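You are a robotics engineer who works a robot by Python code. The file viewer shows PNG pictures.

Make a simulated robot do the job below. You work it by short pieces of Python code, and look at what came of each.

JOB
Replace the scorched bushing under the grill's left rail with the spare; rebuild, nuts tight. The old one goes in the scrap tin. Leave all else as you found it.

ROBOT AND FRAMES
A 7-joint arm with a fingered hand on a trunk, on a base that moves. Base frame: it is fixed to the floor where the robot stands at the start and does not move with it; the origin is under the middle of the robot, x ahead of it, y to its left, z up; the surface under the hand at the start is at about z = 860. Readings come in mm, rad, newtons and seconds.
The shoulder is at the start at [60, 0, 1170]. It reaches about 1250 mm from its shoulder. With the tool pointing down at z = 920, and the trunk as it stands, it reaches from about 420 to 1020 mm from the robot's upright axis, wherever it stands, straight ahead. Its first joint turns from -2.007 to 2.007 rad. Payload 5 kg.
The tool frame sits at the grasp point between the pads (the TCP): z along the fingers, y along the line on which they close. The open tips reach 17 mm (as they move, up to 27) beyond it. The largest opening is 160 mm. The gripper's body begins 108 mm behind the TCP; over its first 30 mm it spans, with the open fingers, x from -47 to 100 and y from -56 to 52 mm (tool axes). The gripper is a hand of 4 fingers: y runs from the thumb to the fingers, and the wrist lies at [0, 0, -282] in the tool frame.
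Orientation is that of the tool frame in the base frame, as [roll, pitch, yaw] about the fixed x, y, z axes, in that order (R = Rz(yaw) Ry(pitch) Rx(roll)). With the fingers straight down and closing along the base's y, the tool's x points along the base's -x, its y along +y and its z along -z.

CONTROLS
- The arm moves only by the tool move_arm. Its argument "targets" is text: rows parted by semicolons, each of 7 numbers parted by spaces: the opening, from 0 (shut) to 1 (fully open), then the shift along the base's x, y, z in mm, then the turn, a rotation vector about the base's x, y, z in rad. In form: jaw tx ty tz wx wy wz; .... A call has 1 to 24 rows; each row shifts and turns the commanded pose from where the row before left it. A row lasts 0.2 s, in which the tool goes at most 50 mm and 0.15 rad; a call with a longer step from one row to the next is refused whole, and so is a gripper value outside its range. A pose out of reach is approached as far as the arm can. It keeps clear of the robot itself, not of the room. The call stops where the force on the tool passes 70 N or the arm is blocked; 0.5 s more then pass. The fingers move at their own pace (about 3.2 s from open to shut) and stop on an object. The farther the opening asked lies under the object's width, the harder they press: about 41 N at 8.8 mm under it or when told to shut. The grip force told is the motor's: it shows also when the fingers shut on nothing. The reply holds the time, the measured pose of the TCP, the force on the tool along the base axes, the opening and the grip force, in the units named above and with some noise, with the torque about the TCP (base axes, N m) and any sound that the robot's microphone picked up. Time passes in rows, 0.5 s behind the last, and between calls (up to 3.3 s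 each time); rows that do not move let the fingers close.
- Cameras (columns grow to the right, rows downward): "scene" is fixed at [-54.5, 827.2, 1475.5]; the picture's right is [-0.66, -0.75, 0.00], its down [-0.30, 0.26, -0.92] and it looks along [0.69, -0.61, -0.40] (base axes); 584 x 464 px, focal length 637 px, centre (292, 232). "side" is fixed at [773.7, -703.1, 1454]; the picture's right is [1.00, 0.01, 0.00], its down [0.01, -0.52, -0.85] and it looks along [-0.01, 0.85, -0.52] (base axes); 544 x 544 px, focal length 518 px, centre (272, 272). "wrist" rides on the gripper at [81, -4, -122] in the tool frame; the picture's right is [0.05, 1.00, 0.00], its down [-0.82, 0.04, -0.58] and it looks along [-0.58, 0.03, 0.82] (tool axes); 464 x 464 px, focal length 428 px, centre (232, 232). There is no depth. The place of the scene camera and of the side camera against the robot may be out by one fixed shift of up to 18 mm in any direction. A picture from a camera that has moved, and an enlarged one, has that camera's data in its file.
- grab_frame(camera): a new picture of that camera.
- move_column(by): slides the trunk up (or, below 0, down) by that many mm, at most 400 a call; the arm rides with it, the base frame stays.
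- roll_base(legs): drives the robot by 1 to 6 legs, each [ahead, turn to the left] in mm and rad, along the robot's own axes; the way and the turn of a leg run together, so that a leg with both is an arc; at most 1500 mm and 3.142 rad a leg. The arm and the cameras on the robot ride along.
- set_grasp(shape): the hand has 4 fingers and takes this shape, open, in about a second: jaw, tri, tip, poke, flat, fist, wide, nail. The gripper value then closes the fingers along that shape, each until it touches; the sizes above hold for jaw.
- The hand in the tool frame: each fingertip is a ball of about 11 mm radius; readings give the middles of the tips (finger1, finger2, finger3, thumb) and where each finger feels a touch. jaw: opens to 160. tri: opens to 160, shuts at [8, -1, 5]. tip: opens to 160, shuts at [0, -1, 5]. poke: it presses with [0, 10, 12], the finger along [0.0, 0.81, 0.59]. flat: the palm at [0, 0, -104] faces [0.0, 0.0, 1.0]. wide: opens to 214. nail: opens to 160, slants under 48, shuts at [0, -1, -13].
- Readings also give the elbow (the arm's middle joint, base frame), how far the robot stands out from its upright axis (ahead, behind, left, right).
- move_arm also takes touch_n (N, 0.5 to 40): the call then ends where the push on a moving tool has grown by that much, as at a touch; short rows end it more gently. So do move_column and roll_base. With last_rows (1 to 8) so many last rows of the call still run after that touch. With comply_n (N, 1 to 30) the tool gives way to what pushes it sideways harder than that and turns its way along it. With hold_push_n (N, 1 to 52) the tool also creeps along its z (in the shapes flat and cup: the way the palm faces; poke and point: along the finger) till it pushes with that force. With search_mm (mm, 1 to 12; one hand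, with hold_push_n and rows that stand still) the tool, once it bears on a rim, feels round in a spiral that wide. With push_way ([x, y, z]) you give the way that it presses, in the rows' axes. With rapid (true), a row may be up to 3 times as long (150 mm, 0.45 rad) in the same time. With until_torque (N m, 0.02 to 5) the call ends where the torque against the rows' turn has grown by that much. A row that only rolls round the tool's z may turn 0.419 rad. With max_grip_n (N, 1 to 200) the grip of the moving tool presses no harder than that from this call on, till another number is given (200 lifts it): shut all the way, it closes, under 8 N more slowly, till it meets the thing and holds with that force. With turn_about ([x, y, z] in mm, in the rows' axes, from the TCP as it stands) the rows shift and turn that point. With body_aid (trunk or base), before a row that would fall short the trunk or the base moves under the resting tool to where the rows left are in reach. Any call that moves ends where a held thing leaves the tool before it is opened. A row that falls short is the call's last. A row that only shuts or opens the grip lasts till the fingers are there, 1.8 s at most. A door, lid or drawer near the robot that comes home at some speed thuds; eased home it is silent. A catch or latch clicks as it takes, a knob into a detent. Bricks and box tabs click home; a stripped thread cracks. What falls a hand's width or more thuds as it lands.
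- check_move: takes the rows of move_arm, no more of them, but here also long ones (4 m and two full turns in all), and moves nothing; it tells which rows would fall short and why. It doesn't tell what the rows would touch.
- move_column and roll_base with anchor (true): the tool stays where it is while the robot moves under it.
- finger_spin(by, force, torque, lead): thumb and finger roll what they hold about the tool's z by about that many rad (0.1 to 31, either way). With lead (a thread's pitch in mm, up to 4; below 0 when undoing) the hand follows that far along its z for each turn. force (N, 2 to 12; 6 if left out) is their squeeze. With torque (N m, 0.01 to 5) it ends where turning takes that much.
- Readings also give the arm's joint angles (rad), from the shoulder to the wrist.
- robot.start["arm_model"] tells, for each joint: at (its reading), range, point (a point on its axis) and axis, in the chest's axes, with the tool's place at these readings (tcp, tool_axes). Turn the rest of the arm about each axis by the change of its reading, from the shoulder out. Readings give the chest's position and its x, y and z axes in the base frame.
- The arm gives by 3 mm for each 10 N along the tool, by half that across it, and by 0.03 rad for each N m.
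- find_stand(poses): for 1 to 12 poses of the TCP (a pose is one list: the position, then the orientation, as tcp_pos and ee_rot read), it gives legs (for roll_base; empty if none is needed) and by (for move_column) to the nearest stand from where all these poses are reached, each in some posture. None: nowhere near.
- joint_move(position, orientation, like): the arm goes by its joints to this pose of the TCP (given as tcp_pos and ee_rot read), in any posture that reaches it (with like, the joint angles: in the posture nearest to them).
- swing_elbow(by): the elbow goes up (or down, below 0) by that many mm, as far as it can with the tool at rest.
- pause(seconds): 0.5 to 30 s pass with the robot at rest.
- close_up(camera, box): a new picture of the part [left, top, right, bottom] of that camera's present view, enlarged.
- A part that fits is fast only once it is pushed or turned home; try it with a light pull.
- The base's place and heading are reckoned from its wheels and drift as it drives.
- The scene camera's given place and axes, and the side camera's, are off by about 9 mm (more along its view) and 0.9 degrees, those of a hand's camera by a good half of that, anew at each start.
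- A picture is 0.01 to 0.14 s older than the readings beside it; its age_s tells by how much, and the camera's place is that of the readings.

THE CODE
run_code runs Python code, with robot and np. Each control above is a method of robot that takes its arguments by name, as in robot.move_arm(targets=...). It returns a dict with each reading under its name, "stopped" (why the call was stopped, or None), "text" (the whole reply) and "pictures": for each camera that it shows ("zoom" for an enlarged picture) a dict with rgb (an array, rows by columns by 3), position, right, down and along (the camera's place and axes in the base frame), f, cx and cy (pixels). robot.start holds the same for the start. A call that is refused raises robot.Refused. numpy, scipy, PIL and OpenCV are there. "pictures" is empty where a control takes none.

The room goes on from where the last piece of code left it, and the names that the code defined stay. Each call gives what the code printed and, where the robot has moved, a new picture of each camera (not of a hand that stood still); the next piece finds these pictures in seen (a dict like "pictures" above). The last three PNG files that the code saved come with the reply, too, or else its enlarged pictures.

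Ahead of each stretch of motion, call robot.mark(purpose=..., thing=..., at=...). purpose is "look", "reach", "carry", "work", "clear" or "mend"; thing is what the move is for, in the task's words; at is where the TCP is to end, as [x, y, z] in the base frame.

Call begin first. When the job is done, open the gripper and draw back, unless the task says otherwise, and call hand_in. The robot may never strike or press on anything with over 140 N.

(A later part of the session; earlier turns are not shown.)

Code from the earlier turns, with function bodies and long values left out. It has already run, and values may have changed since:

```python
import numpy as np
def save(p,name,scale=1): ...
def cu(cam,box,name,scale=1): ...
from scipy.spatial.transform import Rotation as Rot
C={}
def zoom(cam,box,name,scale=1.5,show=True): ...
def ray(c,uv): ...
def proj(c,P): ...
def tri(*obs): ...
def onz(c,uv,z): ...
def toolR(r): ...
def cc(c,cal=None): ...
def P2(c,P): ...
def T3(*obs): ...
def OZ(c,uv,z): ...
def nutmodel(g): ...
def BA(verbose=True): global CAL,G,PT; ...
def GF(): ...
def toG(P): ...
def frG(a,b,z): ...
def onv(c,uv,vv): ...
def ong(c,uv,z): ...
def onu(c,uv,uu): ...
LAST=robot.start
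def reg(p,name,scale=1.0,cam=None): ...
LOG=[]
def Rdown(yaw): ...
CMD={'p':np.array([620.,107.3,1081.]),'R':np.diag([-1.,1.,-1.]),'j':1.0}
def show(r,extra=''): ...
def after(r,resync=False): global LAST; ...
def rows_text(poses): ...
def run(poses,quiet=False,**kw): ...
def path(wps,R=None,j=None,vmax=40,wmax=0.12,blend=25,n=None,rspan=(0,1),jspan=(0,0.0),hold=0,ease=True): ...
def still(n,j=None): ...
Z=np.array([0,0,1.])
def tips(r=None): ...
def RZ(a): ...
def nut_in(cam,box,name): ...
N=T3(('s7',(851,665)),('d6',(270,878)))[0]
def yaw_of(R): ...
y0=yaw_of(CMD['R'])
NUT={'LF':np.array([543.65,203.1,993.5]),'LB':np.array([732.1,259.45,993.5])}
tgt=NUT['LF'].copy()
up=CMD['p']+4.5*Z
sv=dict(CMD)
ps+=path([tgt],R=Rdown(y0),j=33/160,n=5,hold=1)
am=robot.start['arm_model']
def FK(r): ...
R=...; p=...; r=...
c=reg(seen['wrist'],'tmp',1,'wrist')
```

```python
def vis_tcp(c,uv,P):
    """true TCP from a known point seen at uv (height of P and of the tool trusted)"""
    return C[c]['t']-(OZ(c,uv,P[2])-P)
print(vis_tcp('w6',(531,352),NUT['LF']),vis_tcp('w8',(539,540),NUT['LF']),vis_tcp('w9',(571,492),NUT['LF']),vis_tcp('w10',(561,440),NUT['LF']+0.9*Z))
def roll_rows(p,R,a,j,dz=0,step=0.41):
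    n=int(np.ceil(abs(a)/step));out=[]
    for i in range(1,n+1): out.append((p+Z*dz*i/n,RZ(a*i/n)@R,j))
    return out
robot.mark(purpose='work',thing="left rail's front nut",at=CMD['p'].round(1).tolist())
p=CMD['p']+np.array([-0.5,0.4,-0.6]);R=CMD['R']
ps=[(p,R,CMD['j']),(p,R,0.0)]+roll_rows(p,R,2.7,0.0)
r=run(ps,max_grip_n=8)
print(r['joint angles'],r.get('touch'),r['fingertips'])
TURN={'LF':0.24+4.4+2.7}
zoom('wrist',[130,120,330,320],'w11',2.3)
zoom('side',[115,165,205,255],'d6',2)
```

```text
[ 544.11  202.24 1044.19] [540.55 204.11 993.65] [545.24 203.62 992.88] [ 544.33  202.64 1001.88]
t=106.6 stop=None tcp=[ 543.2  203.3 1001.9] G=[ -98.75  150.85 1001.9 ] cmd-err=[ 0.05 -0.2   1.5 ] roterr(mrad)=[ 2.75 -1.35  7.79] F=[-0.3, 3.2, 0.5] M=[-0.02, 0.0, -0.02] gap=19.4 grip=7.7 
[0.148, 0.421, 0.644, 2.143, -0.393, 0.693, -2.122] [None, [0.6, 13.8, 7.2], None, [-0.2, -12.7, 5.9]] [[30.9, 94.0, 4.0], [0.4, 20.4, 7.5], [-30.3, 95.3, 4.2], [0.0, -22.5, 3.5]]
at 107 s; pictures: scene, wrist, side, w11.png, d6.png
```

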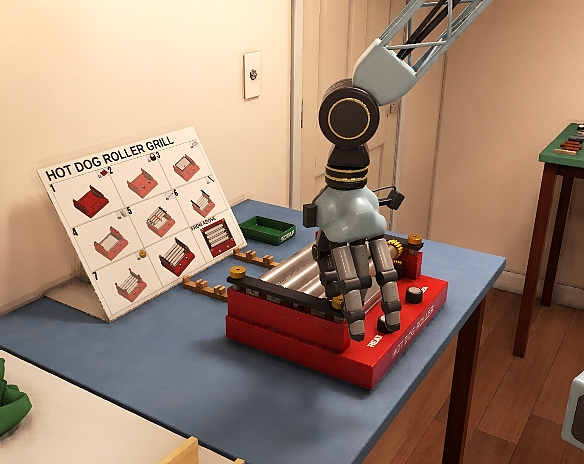

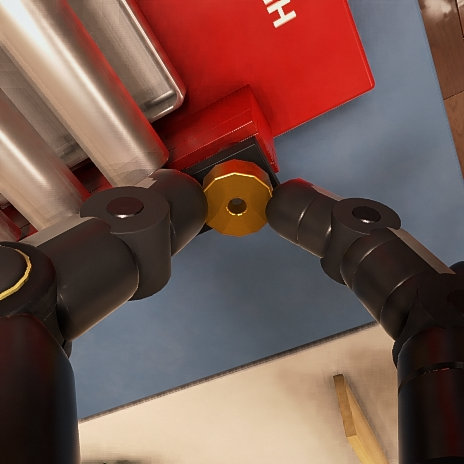

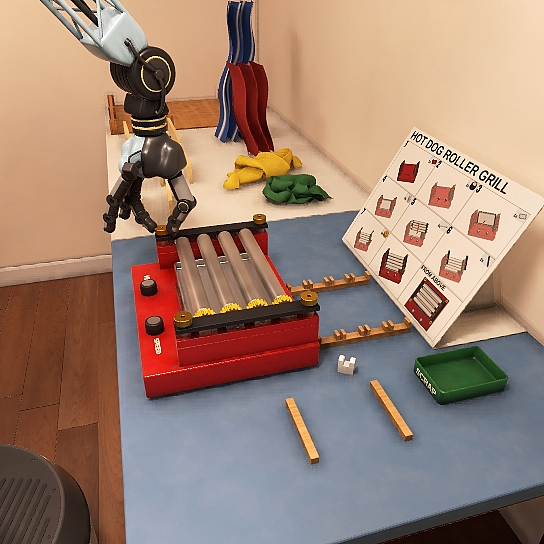

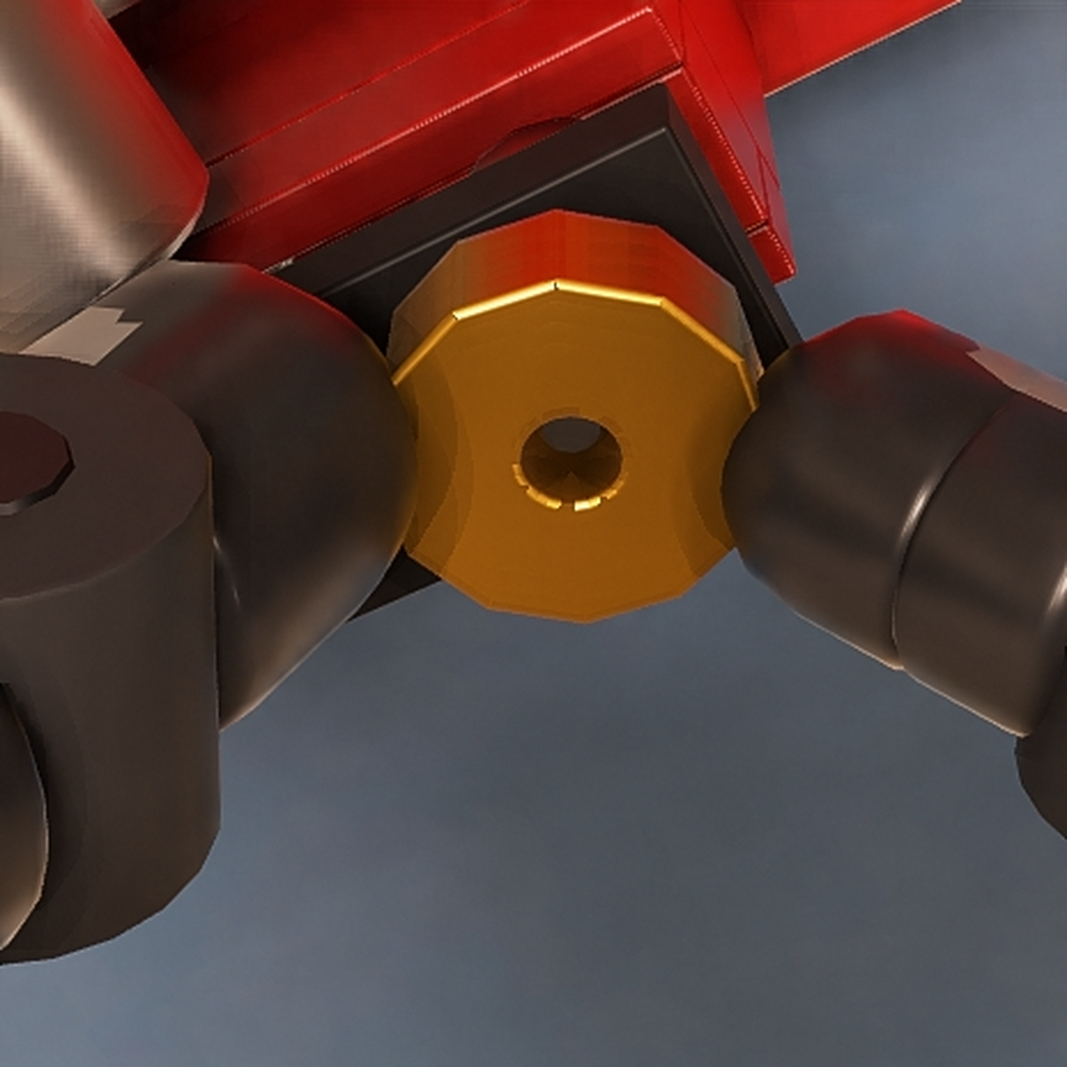

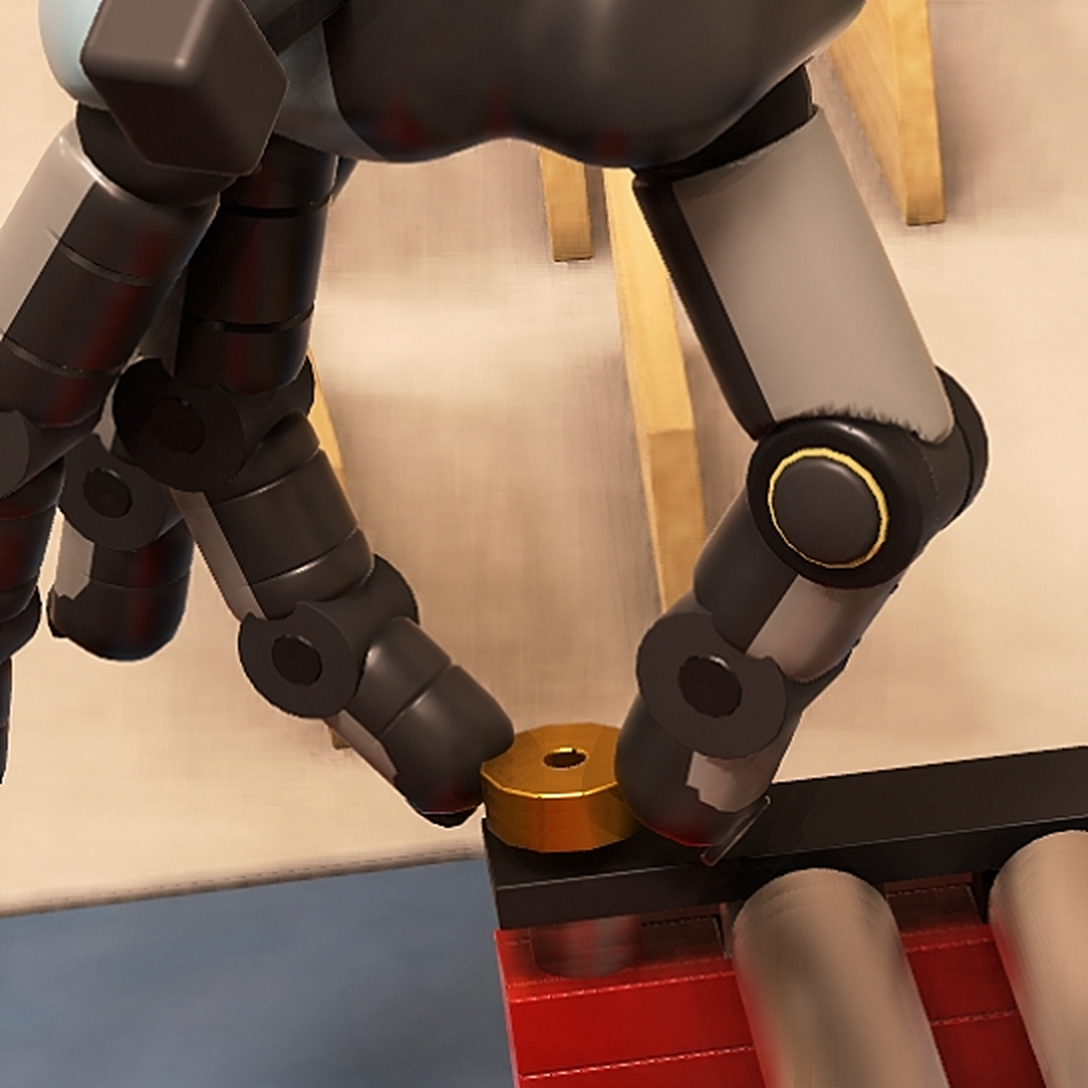

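```python
def hole(c,guess,rad=30,frac=0.45):
    im=np.asarray(C[c]['im']).astype(float);x,y=int(guess[0]),int(guess[1])
    sub=im[y-rad:y+rad+1,x-rad:x+rad+1,0]
    m=sub<np.median(sub)*frac
    from scipy import ndimage as ni
    lab,n=ni.label(m)
    if n==0: return None
    best=min(range(1,n+1),key=lambda i:np.linalg.norm(np.array(ni.center_of_mass(lab==i))-rad)+(1000 if (lab==i).sum()<40 else 0))
    cy,cx=ni.center_of_mass(lab==best)
    return np.array([x-rad+cx+.5,y-rad+cy+.5])
for n in('d5','d6'):
    h=hole(n,(565,762));print(n,h,onv(n,h,150.5))
def stroke(a,dz=0.0,jo=33/160,g=8):
    p=CMD['p'];R=CMD['R']
    ps=[(p,R,jo)]+roll_rows(p,R,-a,jo)
    R1=ps[-1][1]
    ps+=[(p,R1,0.0)]+roll_rows(p,R1,a,0.0,dz)
    r=run(ps,max_grip_n=g);print('   ',r['joint angles'],r.get('touch'))
    return r
for i in range(3):
    r=stroke(4.5);TURN['LF']+=4.5
    if r['stopped']: break
    zoom('side',[115,165,205,255],'d7',2)
    h=hole('d7',(565,755));print(TURN['LF']/6.283,h,onv('d7',h,150.5))
zoom('wrist',[130,120,330,320],'w11',2.3)
```

```text
d5 [566.17 767.08] [-98.18 150.5  993.24]
d6 [565.25 759.53] [-98.19 150.5  994.59]
t=114.7 stop=None tcp=[ 543.7  202.  1000.8] G=[ -98.65  149.46 1000.8 ] cmd-err=[ 0.55 -1.5   0.4 ] roterr(mrad)=[-4.02  0.46  5.79] F=[-2.8, -1.5, 0.3] M=[0.0, 0.08, -0.04] gap=19.9 grip=7.9 
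    [0.138, 0.417, 0.63, 2.143, -0.386, 0.695, -2.128] [None, [1.4, 12.6, 6.6], None, [-2.2, -12.1, 4.6]]
1.884450103453764 [564.88 755.61] [-98.17 150.5  995.29]
t=122.4 stop=None tcp=[ 544.5  203.3 1001.1] G=[ -97.51  150.47 1001.1 ] cmd-err=[ 1.35 -0.2   0.7 ] roterr(mrad)=[ 0.04 -3.73  7.79] F=[-2.7, 1.4, 0.5] M=[0.04, 0.06, 0.01] gap=22.8 grip=8.3 
    [0.145, 0.421, 0.639, 2.143, -0.393, 0.688, -2.124] [None, [-0.4, 13.3, 6.9], None, [1.1, -11.4, 3.5]]
2.6006684704758873 [564.52 751.69] [-98.15 150.5  995.99]
t=130.1 stop=None tcp=[ 543.1  202.8 1002. ] G=[ -98.99  150.4  1002.  ] cmd-err=[-0.05 -0.7   1.6 ] roterr(mrad)=[-1.52  2.06  6.79] F=[-4.3, 0.8, 0.4] M=[-0.06, 0.07, -0.06] gap=21.0 grip=7.8 
    [0.143, 0.417, 0.635, 2.142, -0.384, 0.696, -2.131] [None, [1.0, 13.2, 7.2], None, [-1.3, -11.9, 3.8]]
3.3168868374980103 [564.34 747.58] [-98.1  150.5  996.72]
at 130 s; pictures: scene, wrist, side, d7.png, w11.png
```

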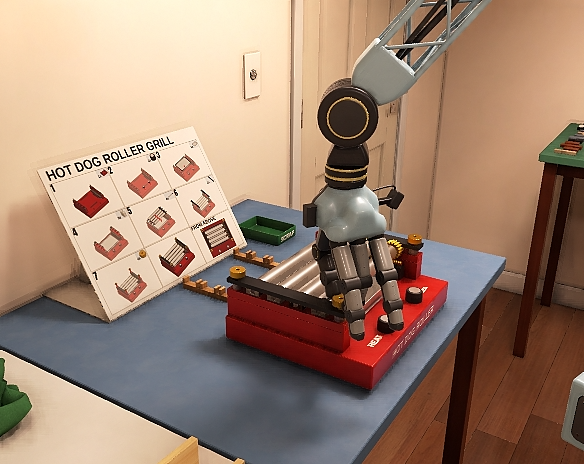

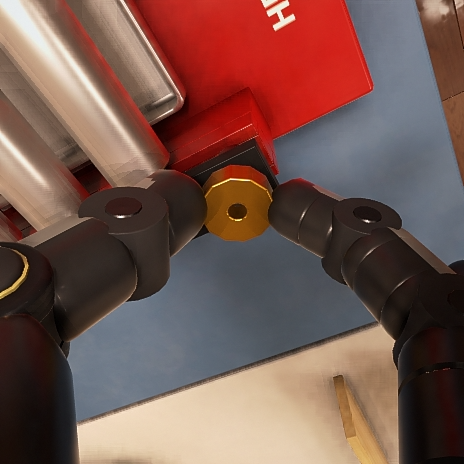

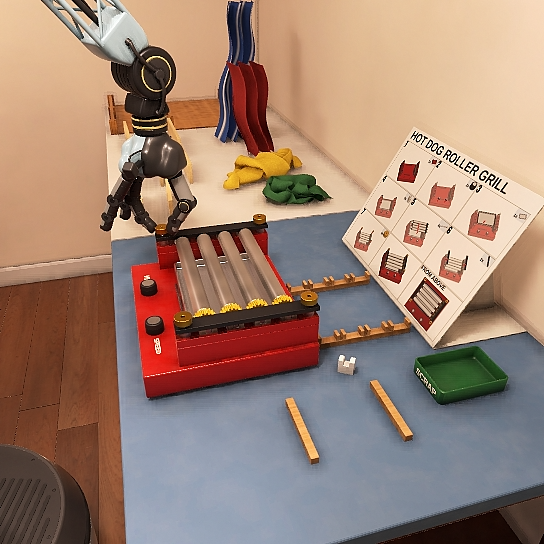

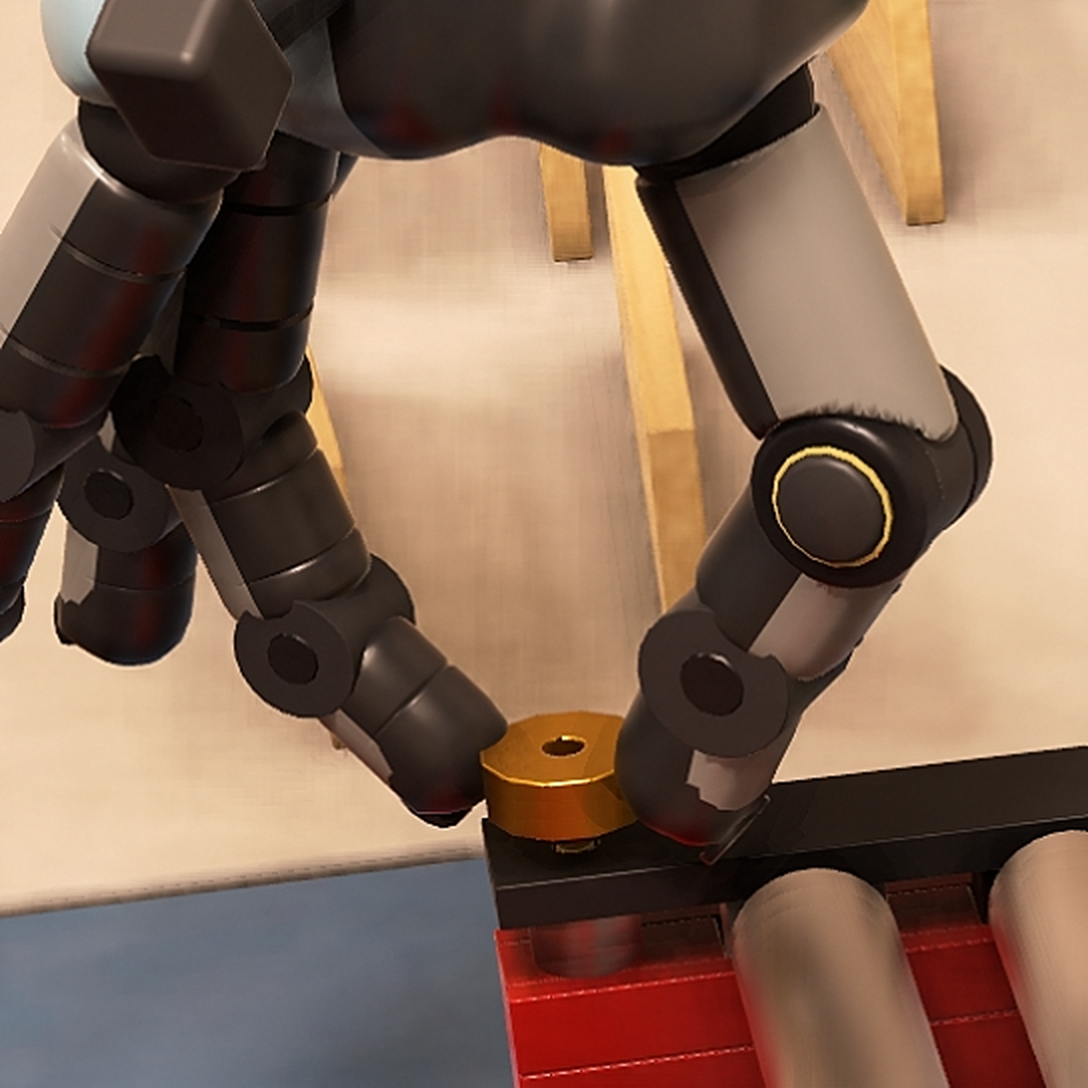

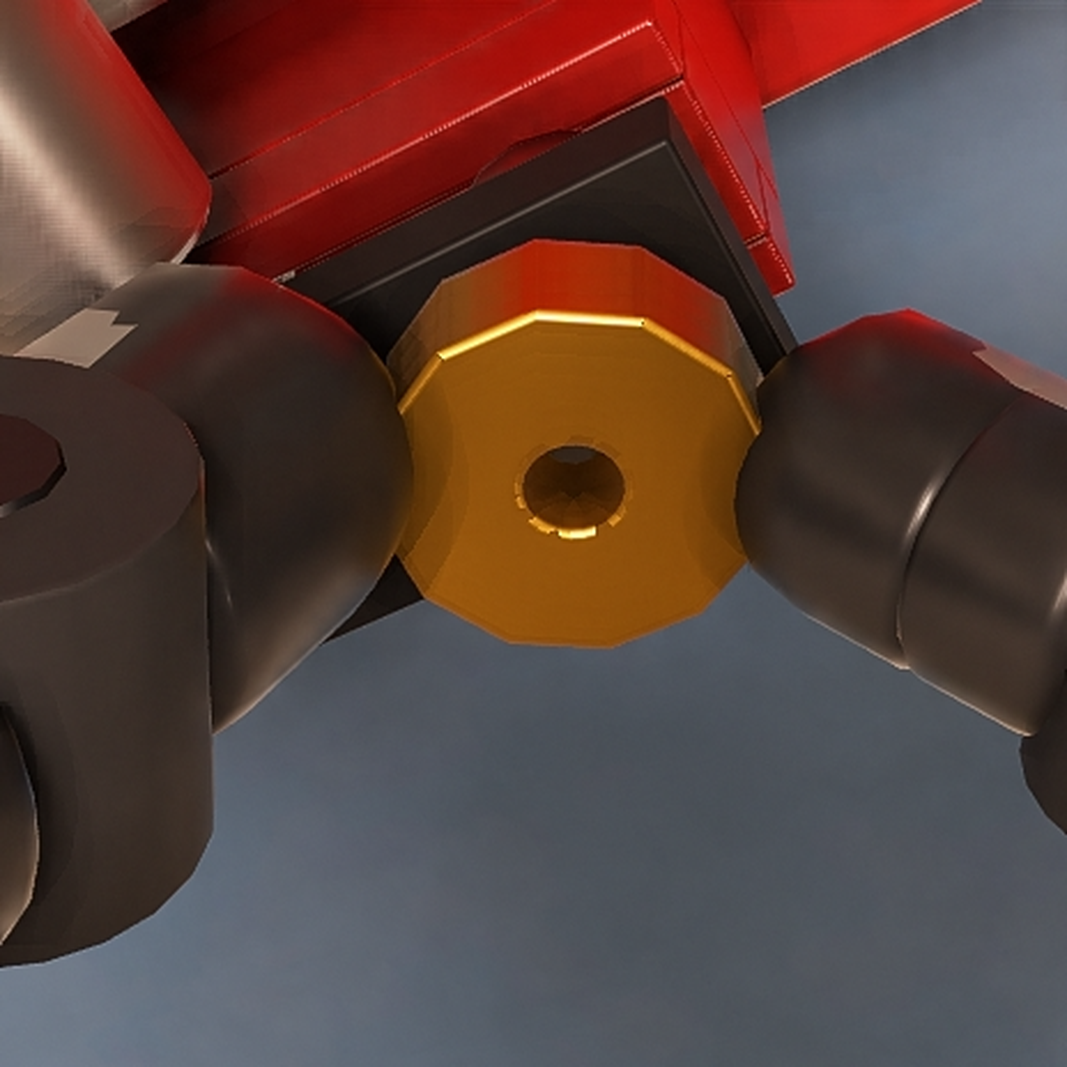

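```python
def stroke(a,ztop=None,depth=4.0,pull=0.8,jo=33/160,g=8,dxy=(0,0),hold=0):
    """unscrew: open, swing back, close, turn on (a>0 is anticlockwise from above)"""
    p=CMD['p'];R=CMD['R']
    q=p+np.array([dxy[0],dxy[1],0.])
    if ztop is not None: q[2]=max(ztop+depth+ZOFF,ZMIN+ZOFF)
    ps=[(p,R,jo)]
    b=roll_rows(p,R,-a,jo)
    ps+=[(p+(q-p)*(i+1)/len(b),S,j) for i,(_,S,j) in enumerate(b)]
    R1=ps[-1][1]
    ps+=[(q,R1,0.0)]+roll_rows(q,R1,a,0.0,a/6.283+pull)
    r=run(ps,max_grip_n=g);print('   ',r['joint angles'],r.get('touch'))
    return r
ZOFF=-0.9;ZMIN=1001.0
ztop=997.0
r=stroke(4.5,ztop,depth=6.5,pull=2.0,g=10,dxy=(-0.5,0));TURN['LF']+=4.5
zoom('side',[115,165,205,255],'d7',2)
h=hole('d7',(565,745));print(TURN['LF']/6.283,h,onv('d7',h,150.5))
```

```text
t=138.5 stop=None tcp=[ 544.1  202.3 1006.1] G=[ -98.18  149.63 1006.1 ] cmd-err=[ 1.45 -1.2   0.78] roterr(mrad)=[-4.02  0.46  6.79] F=[-1.2, -0.8, 0.2] M=[0.02, 0.03, 0.01] gap=22.9 grip=9.7 
    [0.138, 0.41, 0.63, 2.14, -0.375, 0.702, -2.14] [None, [0.4, 13.2, 6.4], None, [-1.2, -13.9, 6.2]]
4.033105204520133 [568.21 729.79] [-97.16 150.5  999.76]
at 138 s; pictures: scene, wrist, side, d7.png
```

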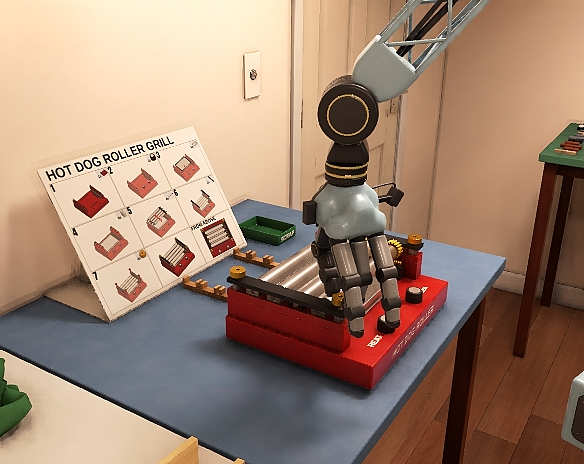

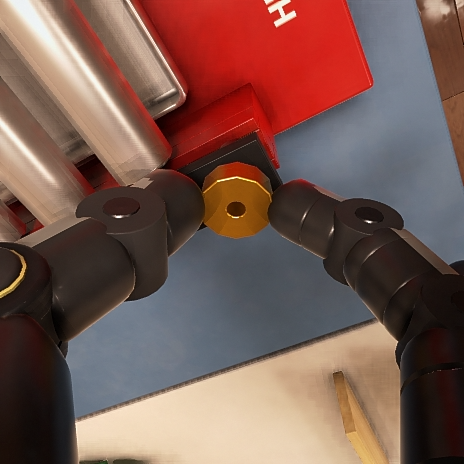

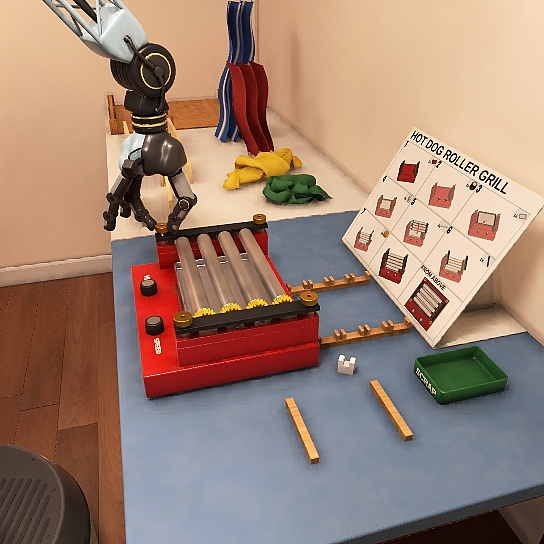

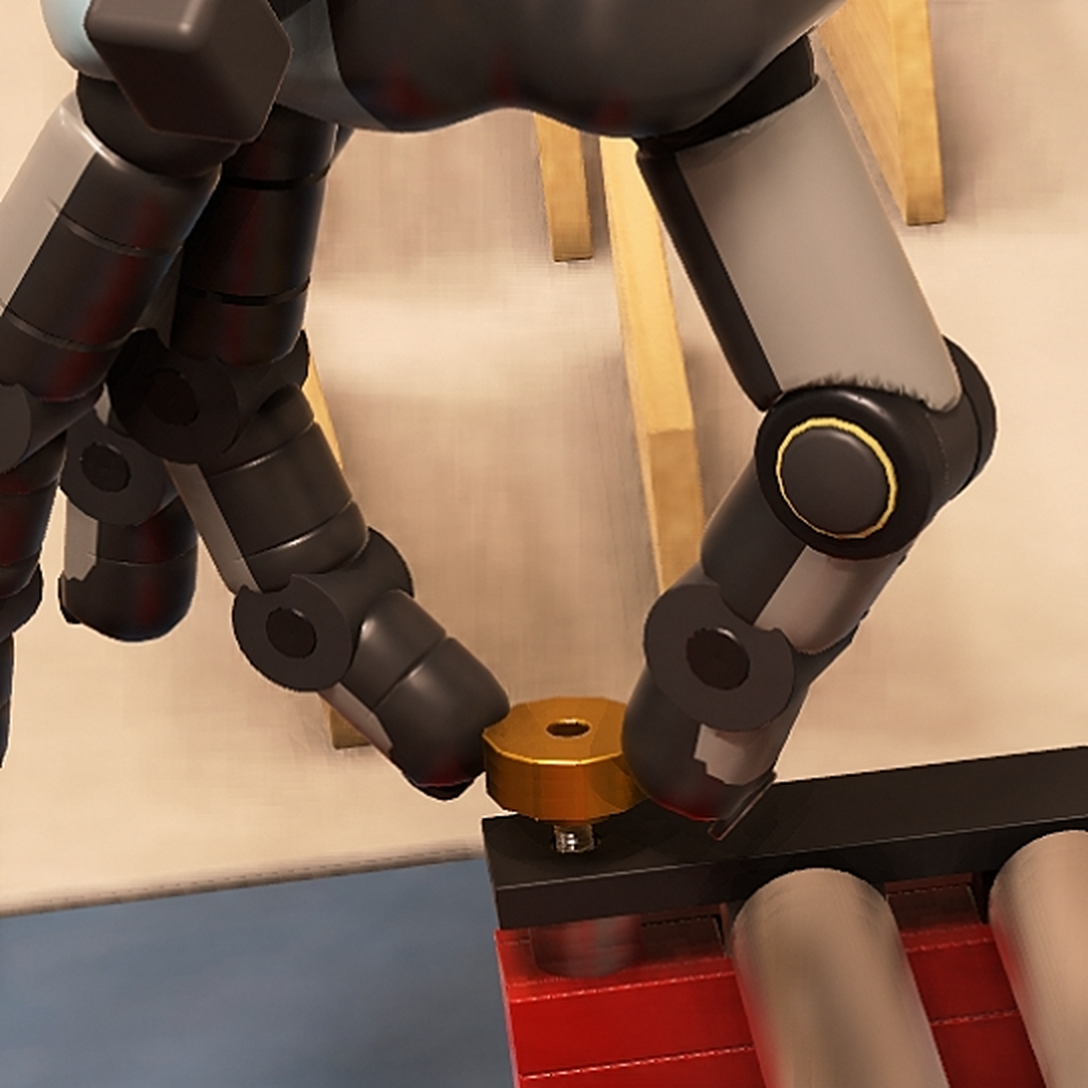

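```python
zoom('wrist',[130,120,330,320],'w12',2.3,show=False)
print('table edge',OZ('side0',(112,240),860),OZ('side0',(125,540),860),OZ('side0',(355,210),860))
SPOT={'LF':frG(-55,250,860),'LB':frG(70,248,860)}
YP=-0.75
tgt=SPOT['LF']+20.5*Z
robot.mark(purpose='carry',thing="left rail's front nut",at=tgt.round(1).tolist())
p=CMD['p'].copy()
ps=path([p+8*Z],n=2,ease=False)
sv=dict(CMD);CMD['p']=ps[-1][0]
a=p+32*Z;b=SPOT['LF']+Z*(a[2]-860)
ps+=path([a,b,tgt+9*Z],R=Rdown(YP),vmax=30,wmax=0.148,blend=45,rspan=(0.03,0.85),hold=0)
CMD.update(sv);print(len(ps))
r=run(ps,max_grip_n=10)
zoom('wrist',[130,120,330,320],'w13',2.3)
pp=P2('scene0',CMD['p']-10*Z);zoom('scene',[pp[0]-40,pp[1]-32,pp[0]+40,pp[1]+32],'s8',2)
print(r.get('touch'),r['joint angles'])
```

```text
table edge [369.69 406.75 860.  ] [ 591.07 -345.73  860.  ] [979.44 588.02 860.  ]
21
t=143.0 stop=None tcp=[558.5 310.6 889.2] G=[-53.36 249.27 889.2 ] cmd-err=[ 1.78 -0.23 -0.3 ] roterr(mrad)=[-6.09  0.19  3.4 ] F=[-0.5, 0.0, 0.7] M=[0.0, 0.02, 0.01] gap=22.9 grip=10.0 
[None, [1.5, 12.6, 6.2], None, [-1.2, -14.3, 5.9]] [-0.466, 0.621, 0.112, 2.012, -0.141, 0.517, -0.141]
at 143 s; pictures: scene, wrist, side, w13.png, s8.png
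```

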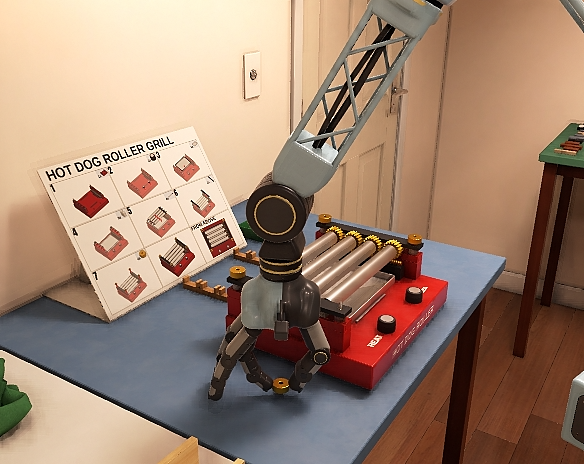

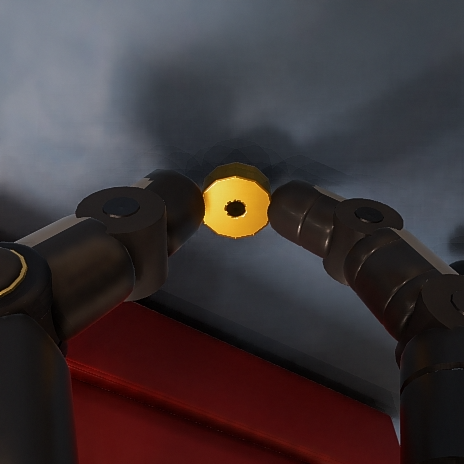

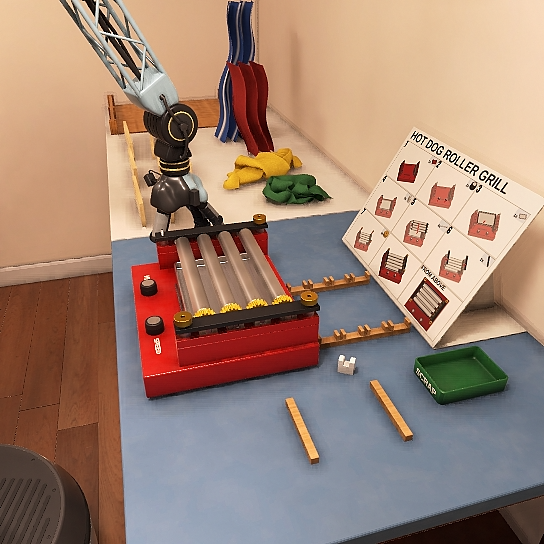

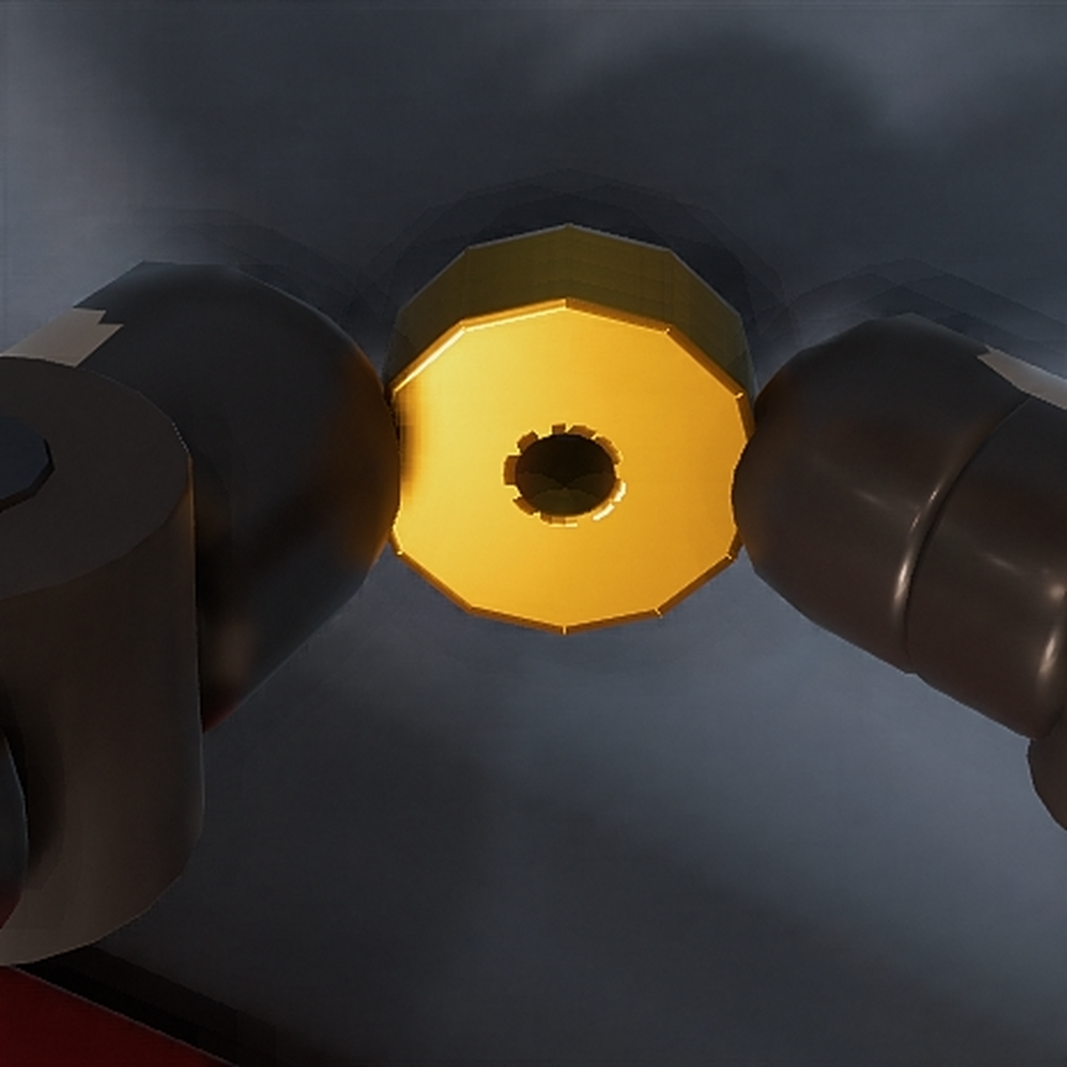

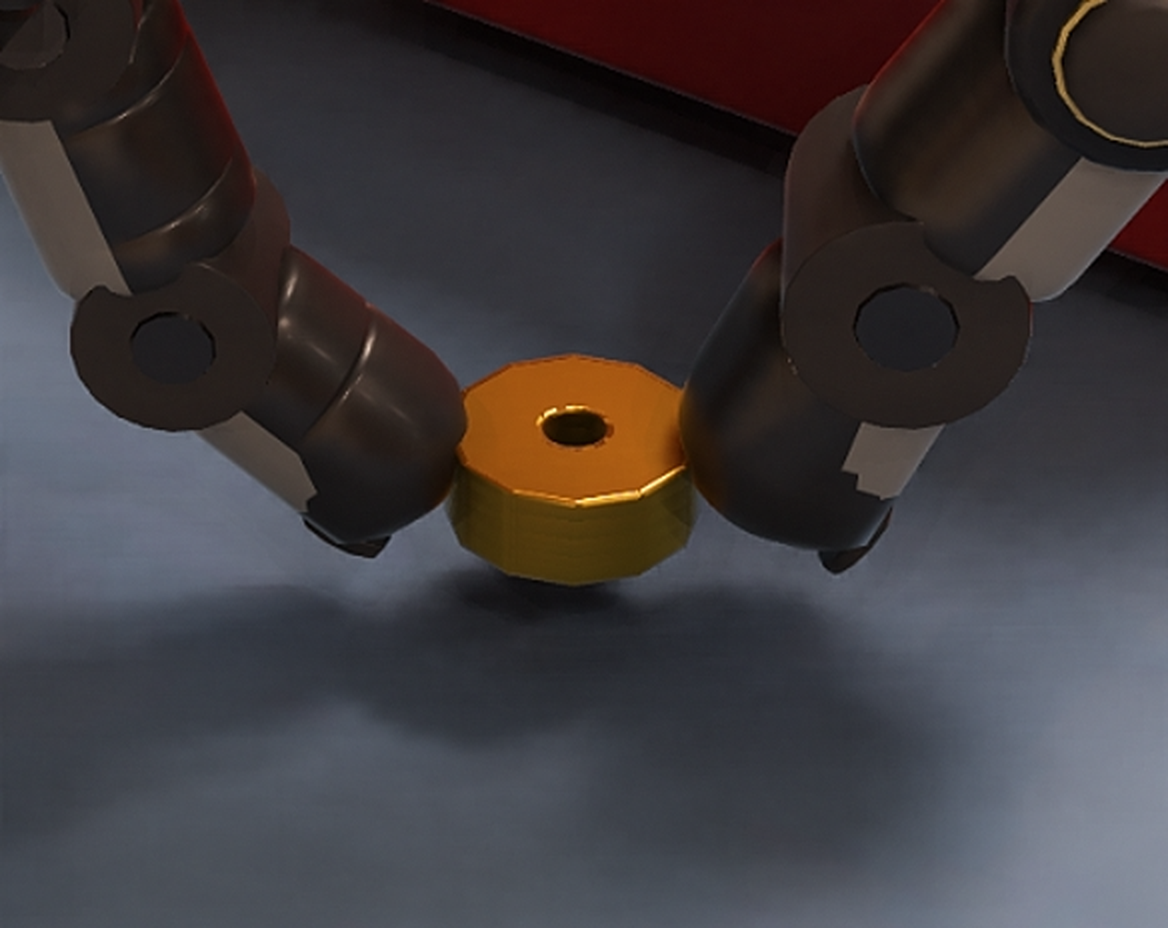

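```python
r=run(path([CMD['p']-13*Z],n=10,ease=False),touch_n=2.0)
print(r['text'])
zoom('scene',[pp[0]-40,pp[1]-28,pp[0]+40,pp[1]+36],'s8',2)
```

```text
t=145.6 stop=stopped in row 10: the force on the tool changed by as much as was asked; the commanded pose now lies on the row's line, as far along as the tool got tcp=[559.4 310.6 879.3] G=[-52.5  249.01 879.3 ] cmd-err=[ 2.68 -0.23  2.8 ] roterr(mrad)=[-4.62 -1.17  3.4 ] F=[0.0, -0.8, 0.1] M=[0.05, -0.02, 0.02] gap=22.9 grip=10.1 
time: 145.6
tcp_pos: [559.4, 310.6, 879.3]
ee_rot: [-3.139, 0.004, 2.395]
contact_force: [0.0, -0.8, 0.1]
moment: [0.05, -0.02, 0.02]
finger_gap: 22.9
finger_force: 10.1
shape: tip
fingertips: [[29.5, 94.7, 5.4], [0.1, 21.1, 5.8], [-30.4, 94.0, 4.5], [0.0, -24.0, 3.9]]
touch: [-, [1.7, 12.7, 5.3], -, [-1.1, -14.4, 5.1]]
joint angles: [-0.469, 0.637, 0.11, 2.012, -0.145, 0.499, -0.14]
elbow: [358.1, 155.0, 1546.0]
joints allow a turn about the tool's z of: [4.189, -3.665]
trunk travel left (down, up): [-525.0, 465.0]
robot x, y, heading: [-1.5, -2.4, -0.0]
stands out: [662.0, 310.0, 416.0, 350.0]
chest position: [0.6, 0.9, 1170.8]
chest axes: [[1.0, 0.0, -0.0001], [0.0, 1.0, -0.0002], [0.0001, 0.0002, 1.0]]
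stopped in row 10: the force on the tool changed by as much as was asked; the commanded pose now lies on the row's line, as far along as the tool got
at 146 s; pictures: scene, wrist, side, s8.png
```

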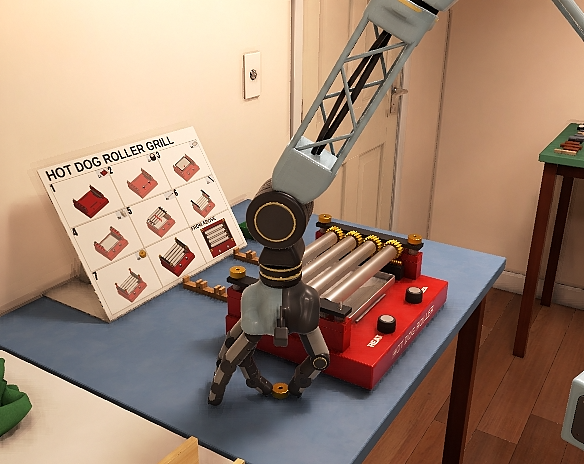

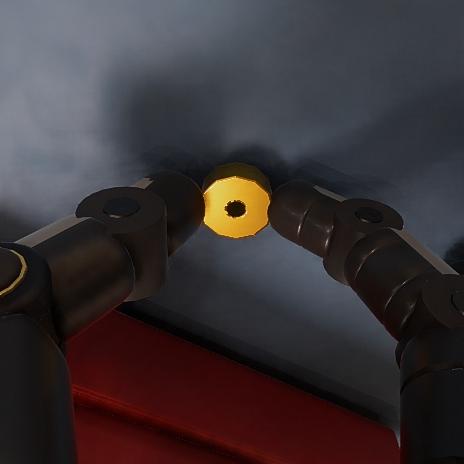

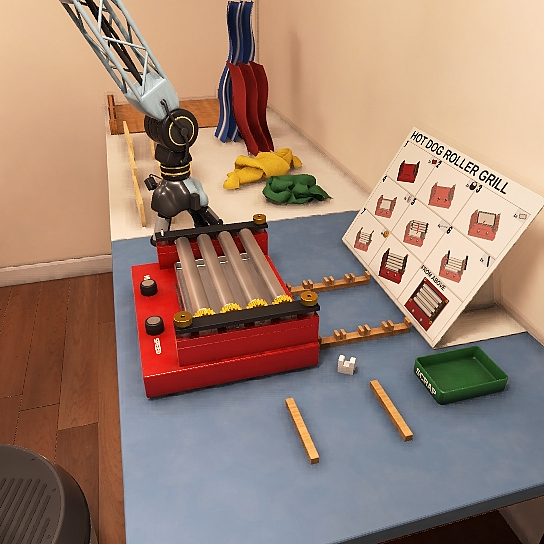

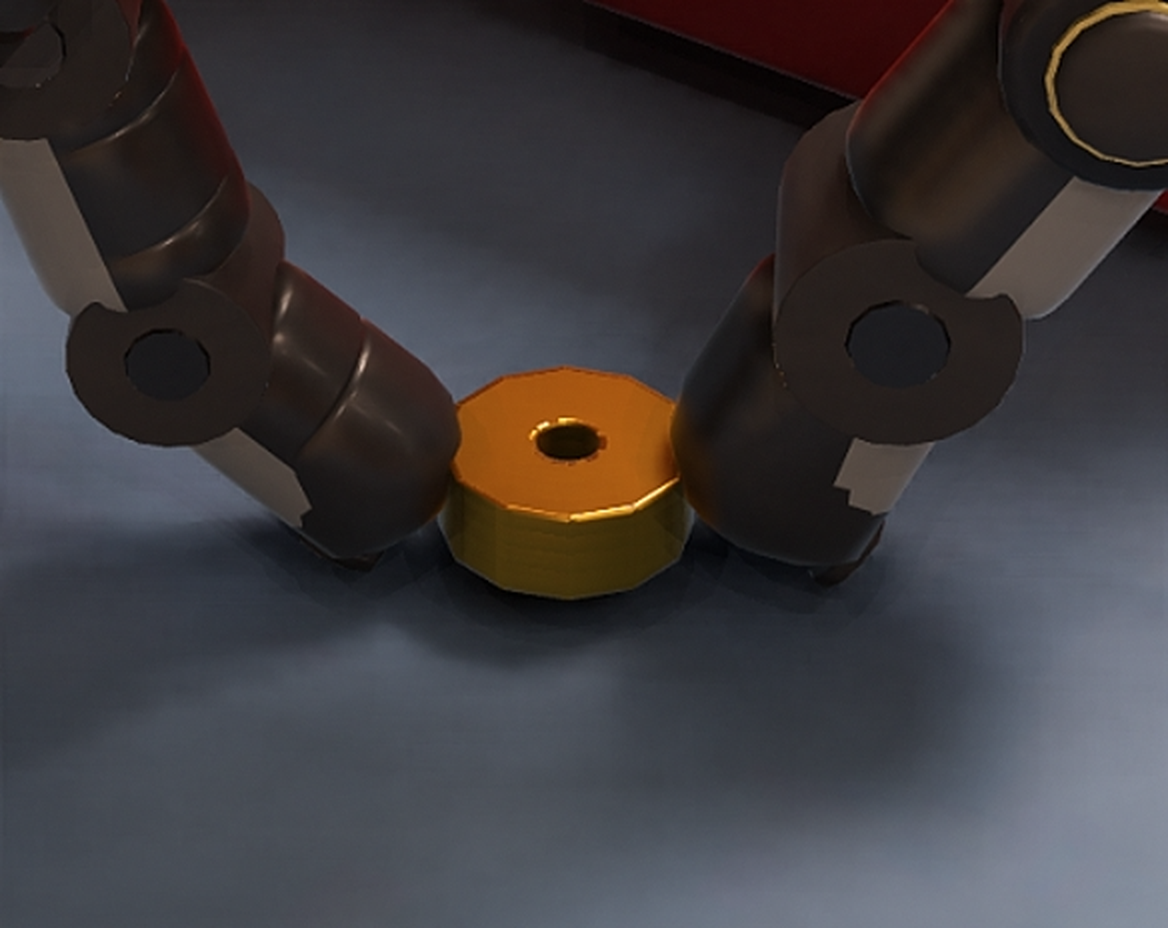

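```python
PARK={'LF':CMD['p'].copy()}
robot.mark(purpose='clear',thing="left rail's front nut",at=(CMD['p']+30*Z).round(1).tolist())
p=CMD['p'].copy();R=CMD['R']
r=run([(p,R,40/160),(p+4*Z,R,40/160),(p+14*Z,R,40/160),(p+30*Z,R,40/160)])
zoom('wrist',[130,80,330,280],'w14',2.3,show=False)
zoom('scene',[pp[0]-40,pp[1]-28,pp[0]+40,pp[1]+36],'s9',2)
tgt=NUT['LB'].copy();tgt[2]=1001.3
robot.mark(purpose='reach',thing="left rail's back nut",at=tgt.round(1).tolist())
p=CMD['p'].copy()
a=p.copy();a[2]=1045;b=tgt.copy();b[2]=1045
ps=path([a,b,tgt],R=Rdown(-2.4),vmax=30,wmax=0.148,blend=45,rspan=(0.3,0.97),hold=1);print(len(ps))
r=run(ps)
print(r['joint angles'])
zoom('wrist',[130,120,330,320],'w15',2.3)
zoom('side',[225,165,315,255],'d8',2)
```

```text
t=147.8 stop=None tcp=[557.4 309.9 908.1] G=[-54.61 248.91 908.1 ] cmd-err=[-2.  -0.7 -1.2] roterr(mrad)=[ 0.3  -4.37  1.02] F=[0.3, 0.3, 0.8] M=[0.0, 0.03, -0.01] gap=39.8 grip=0.0 
20
t=152.2 stop=None tcp=[731.6 258.8 999.4] G=[ 97.65 150.05 999.4 ] cmd-err=[-0.5  -0.65 -1.9 ] roterr(mrad)=[-1.44 -6.72 -5.6 ] F=[0.0, -0.2, 0.4] M=[0.01, 0.02, -0.02] gap=40.1 grip=0.2 
[-0.529, 0.656, -0.225, 1.618, 0.173, 0.881, 1.073]
at 152 s; pictures: scene, wrist, side, s9.png, w15.png, d8.png
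```

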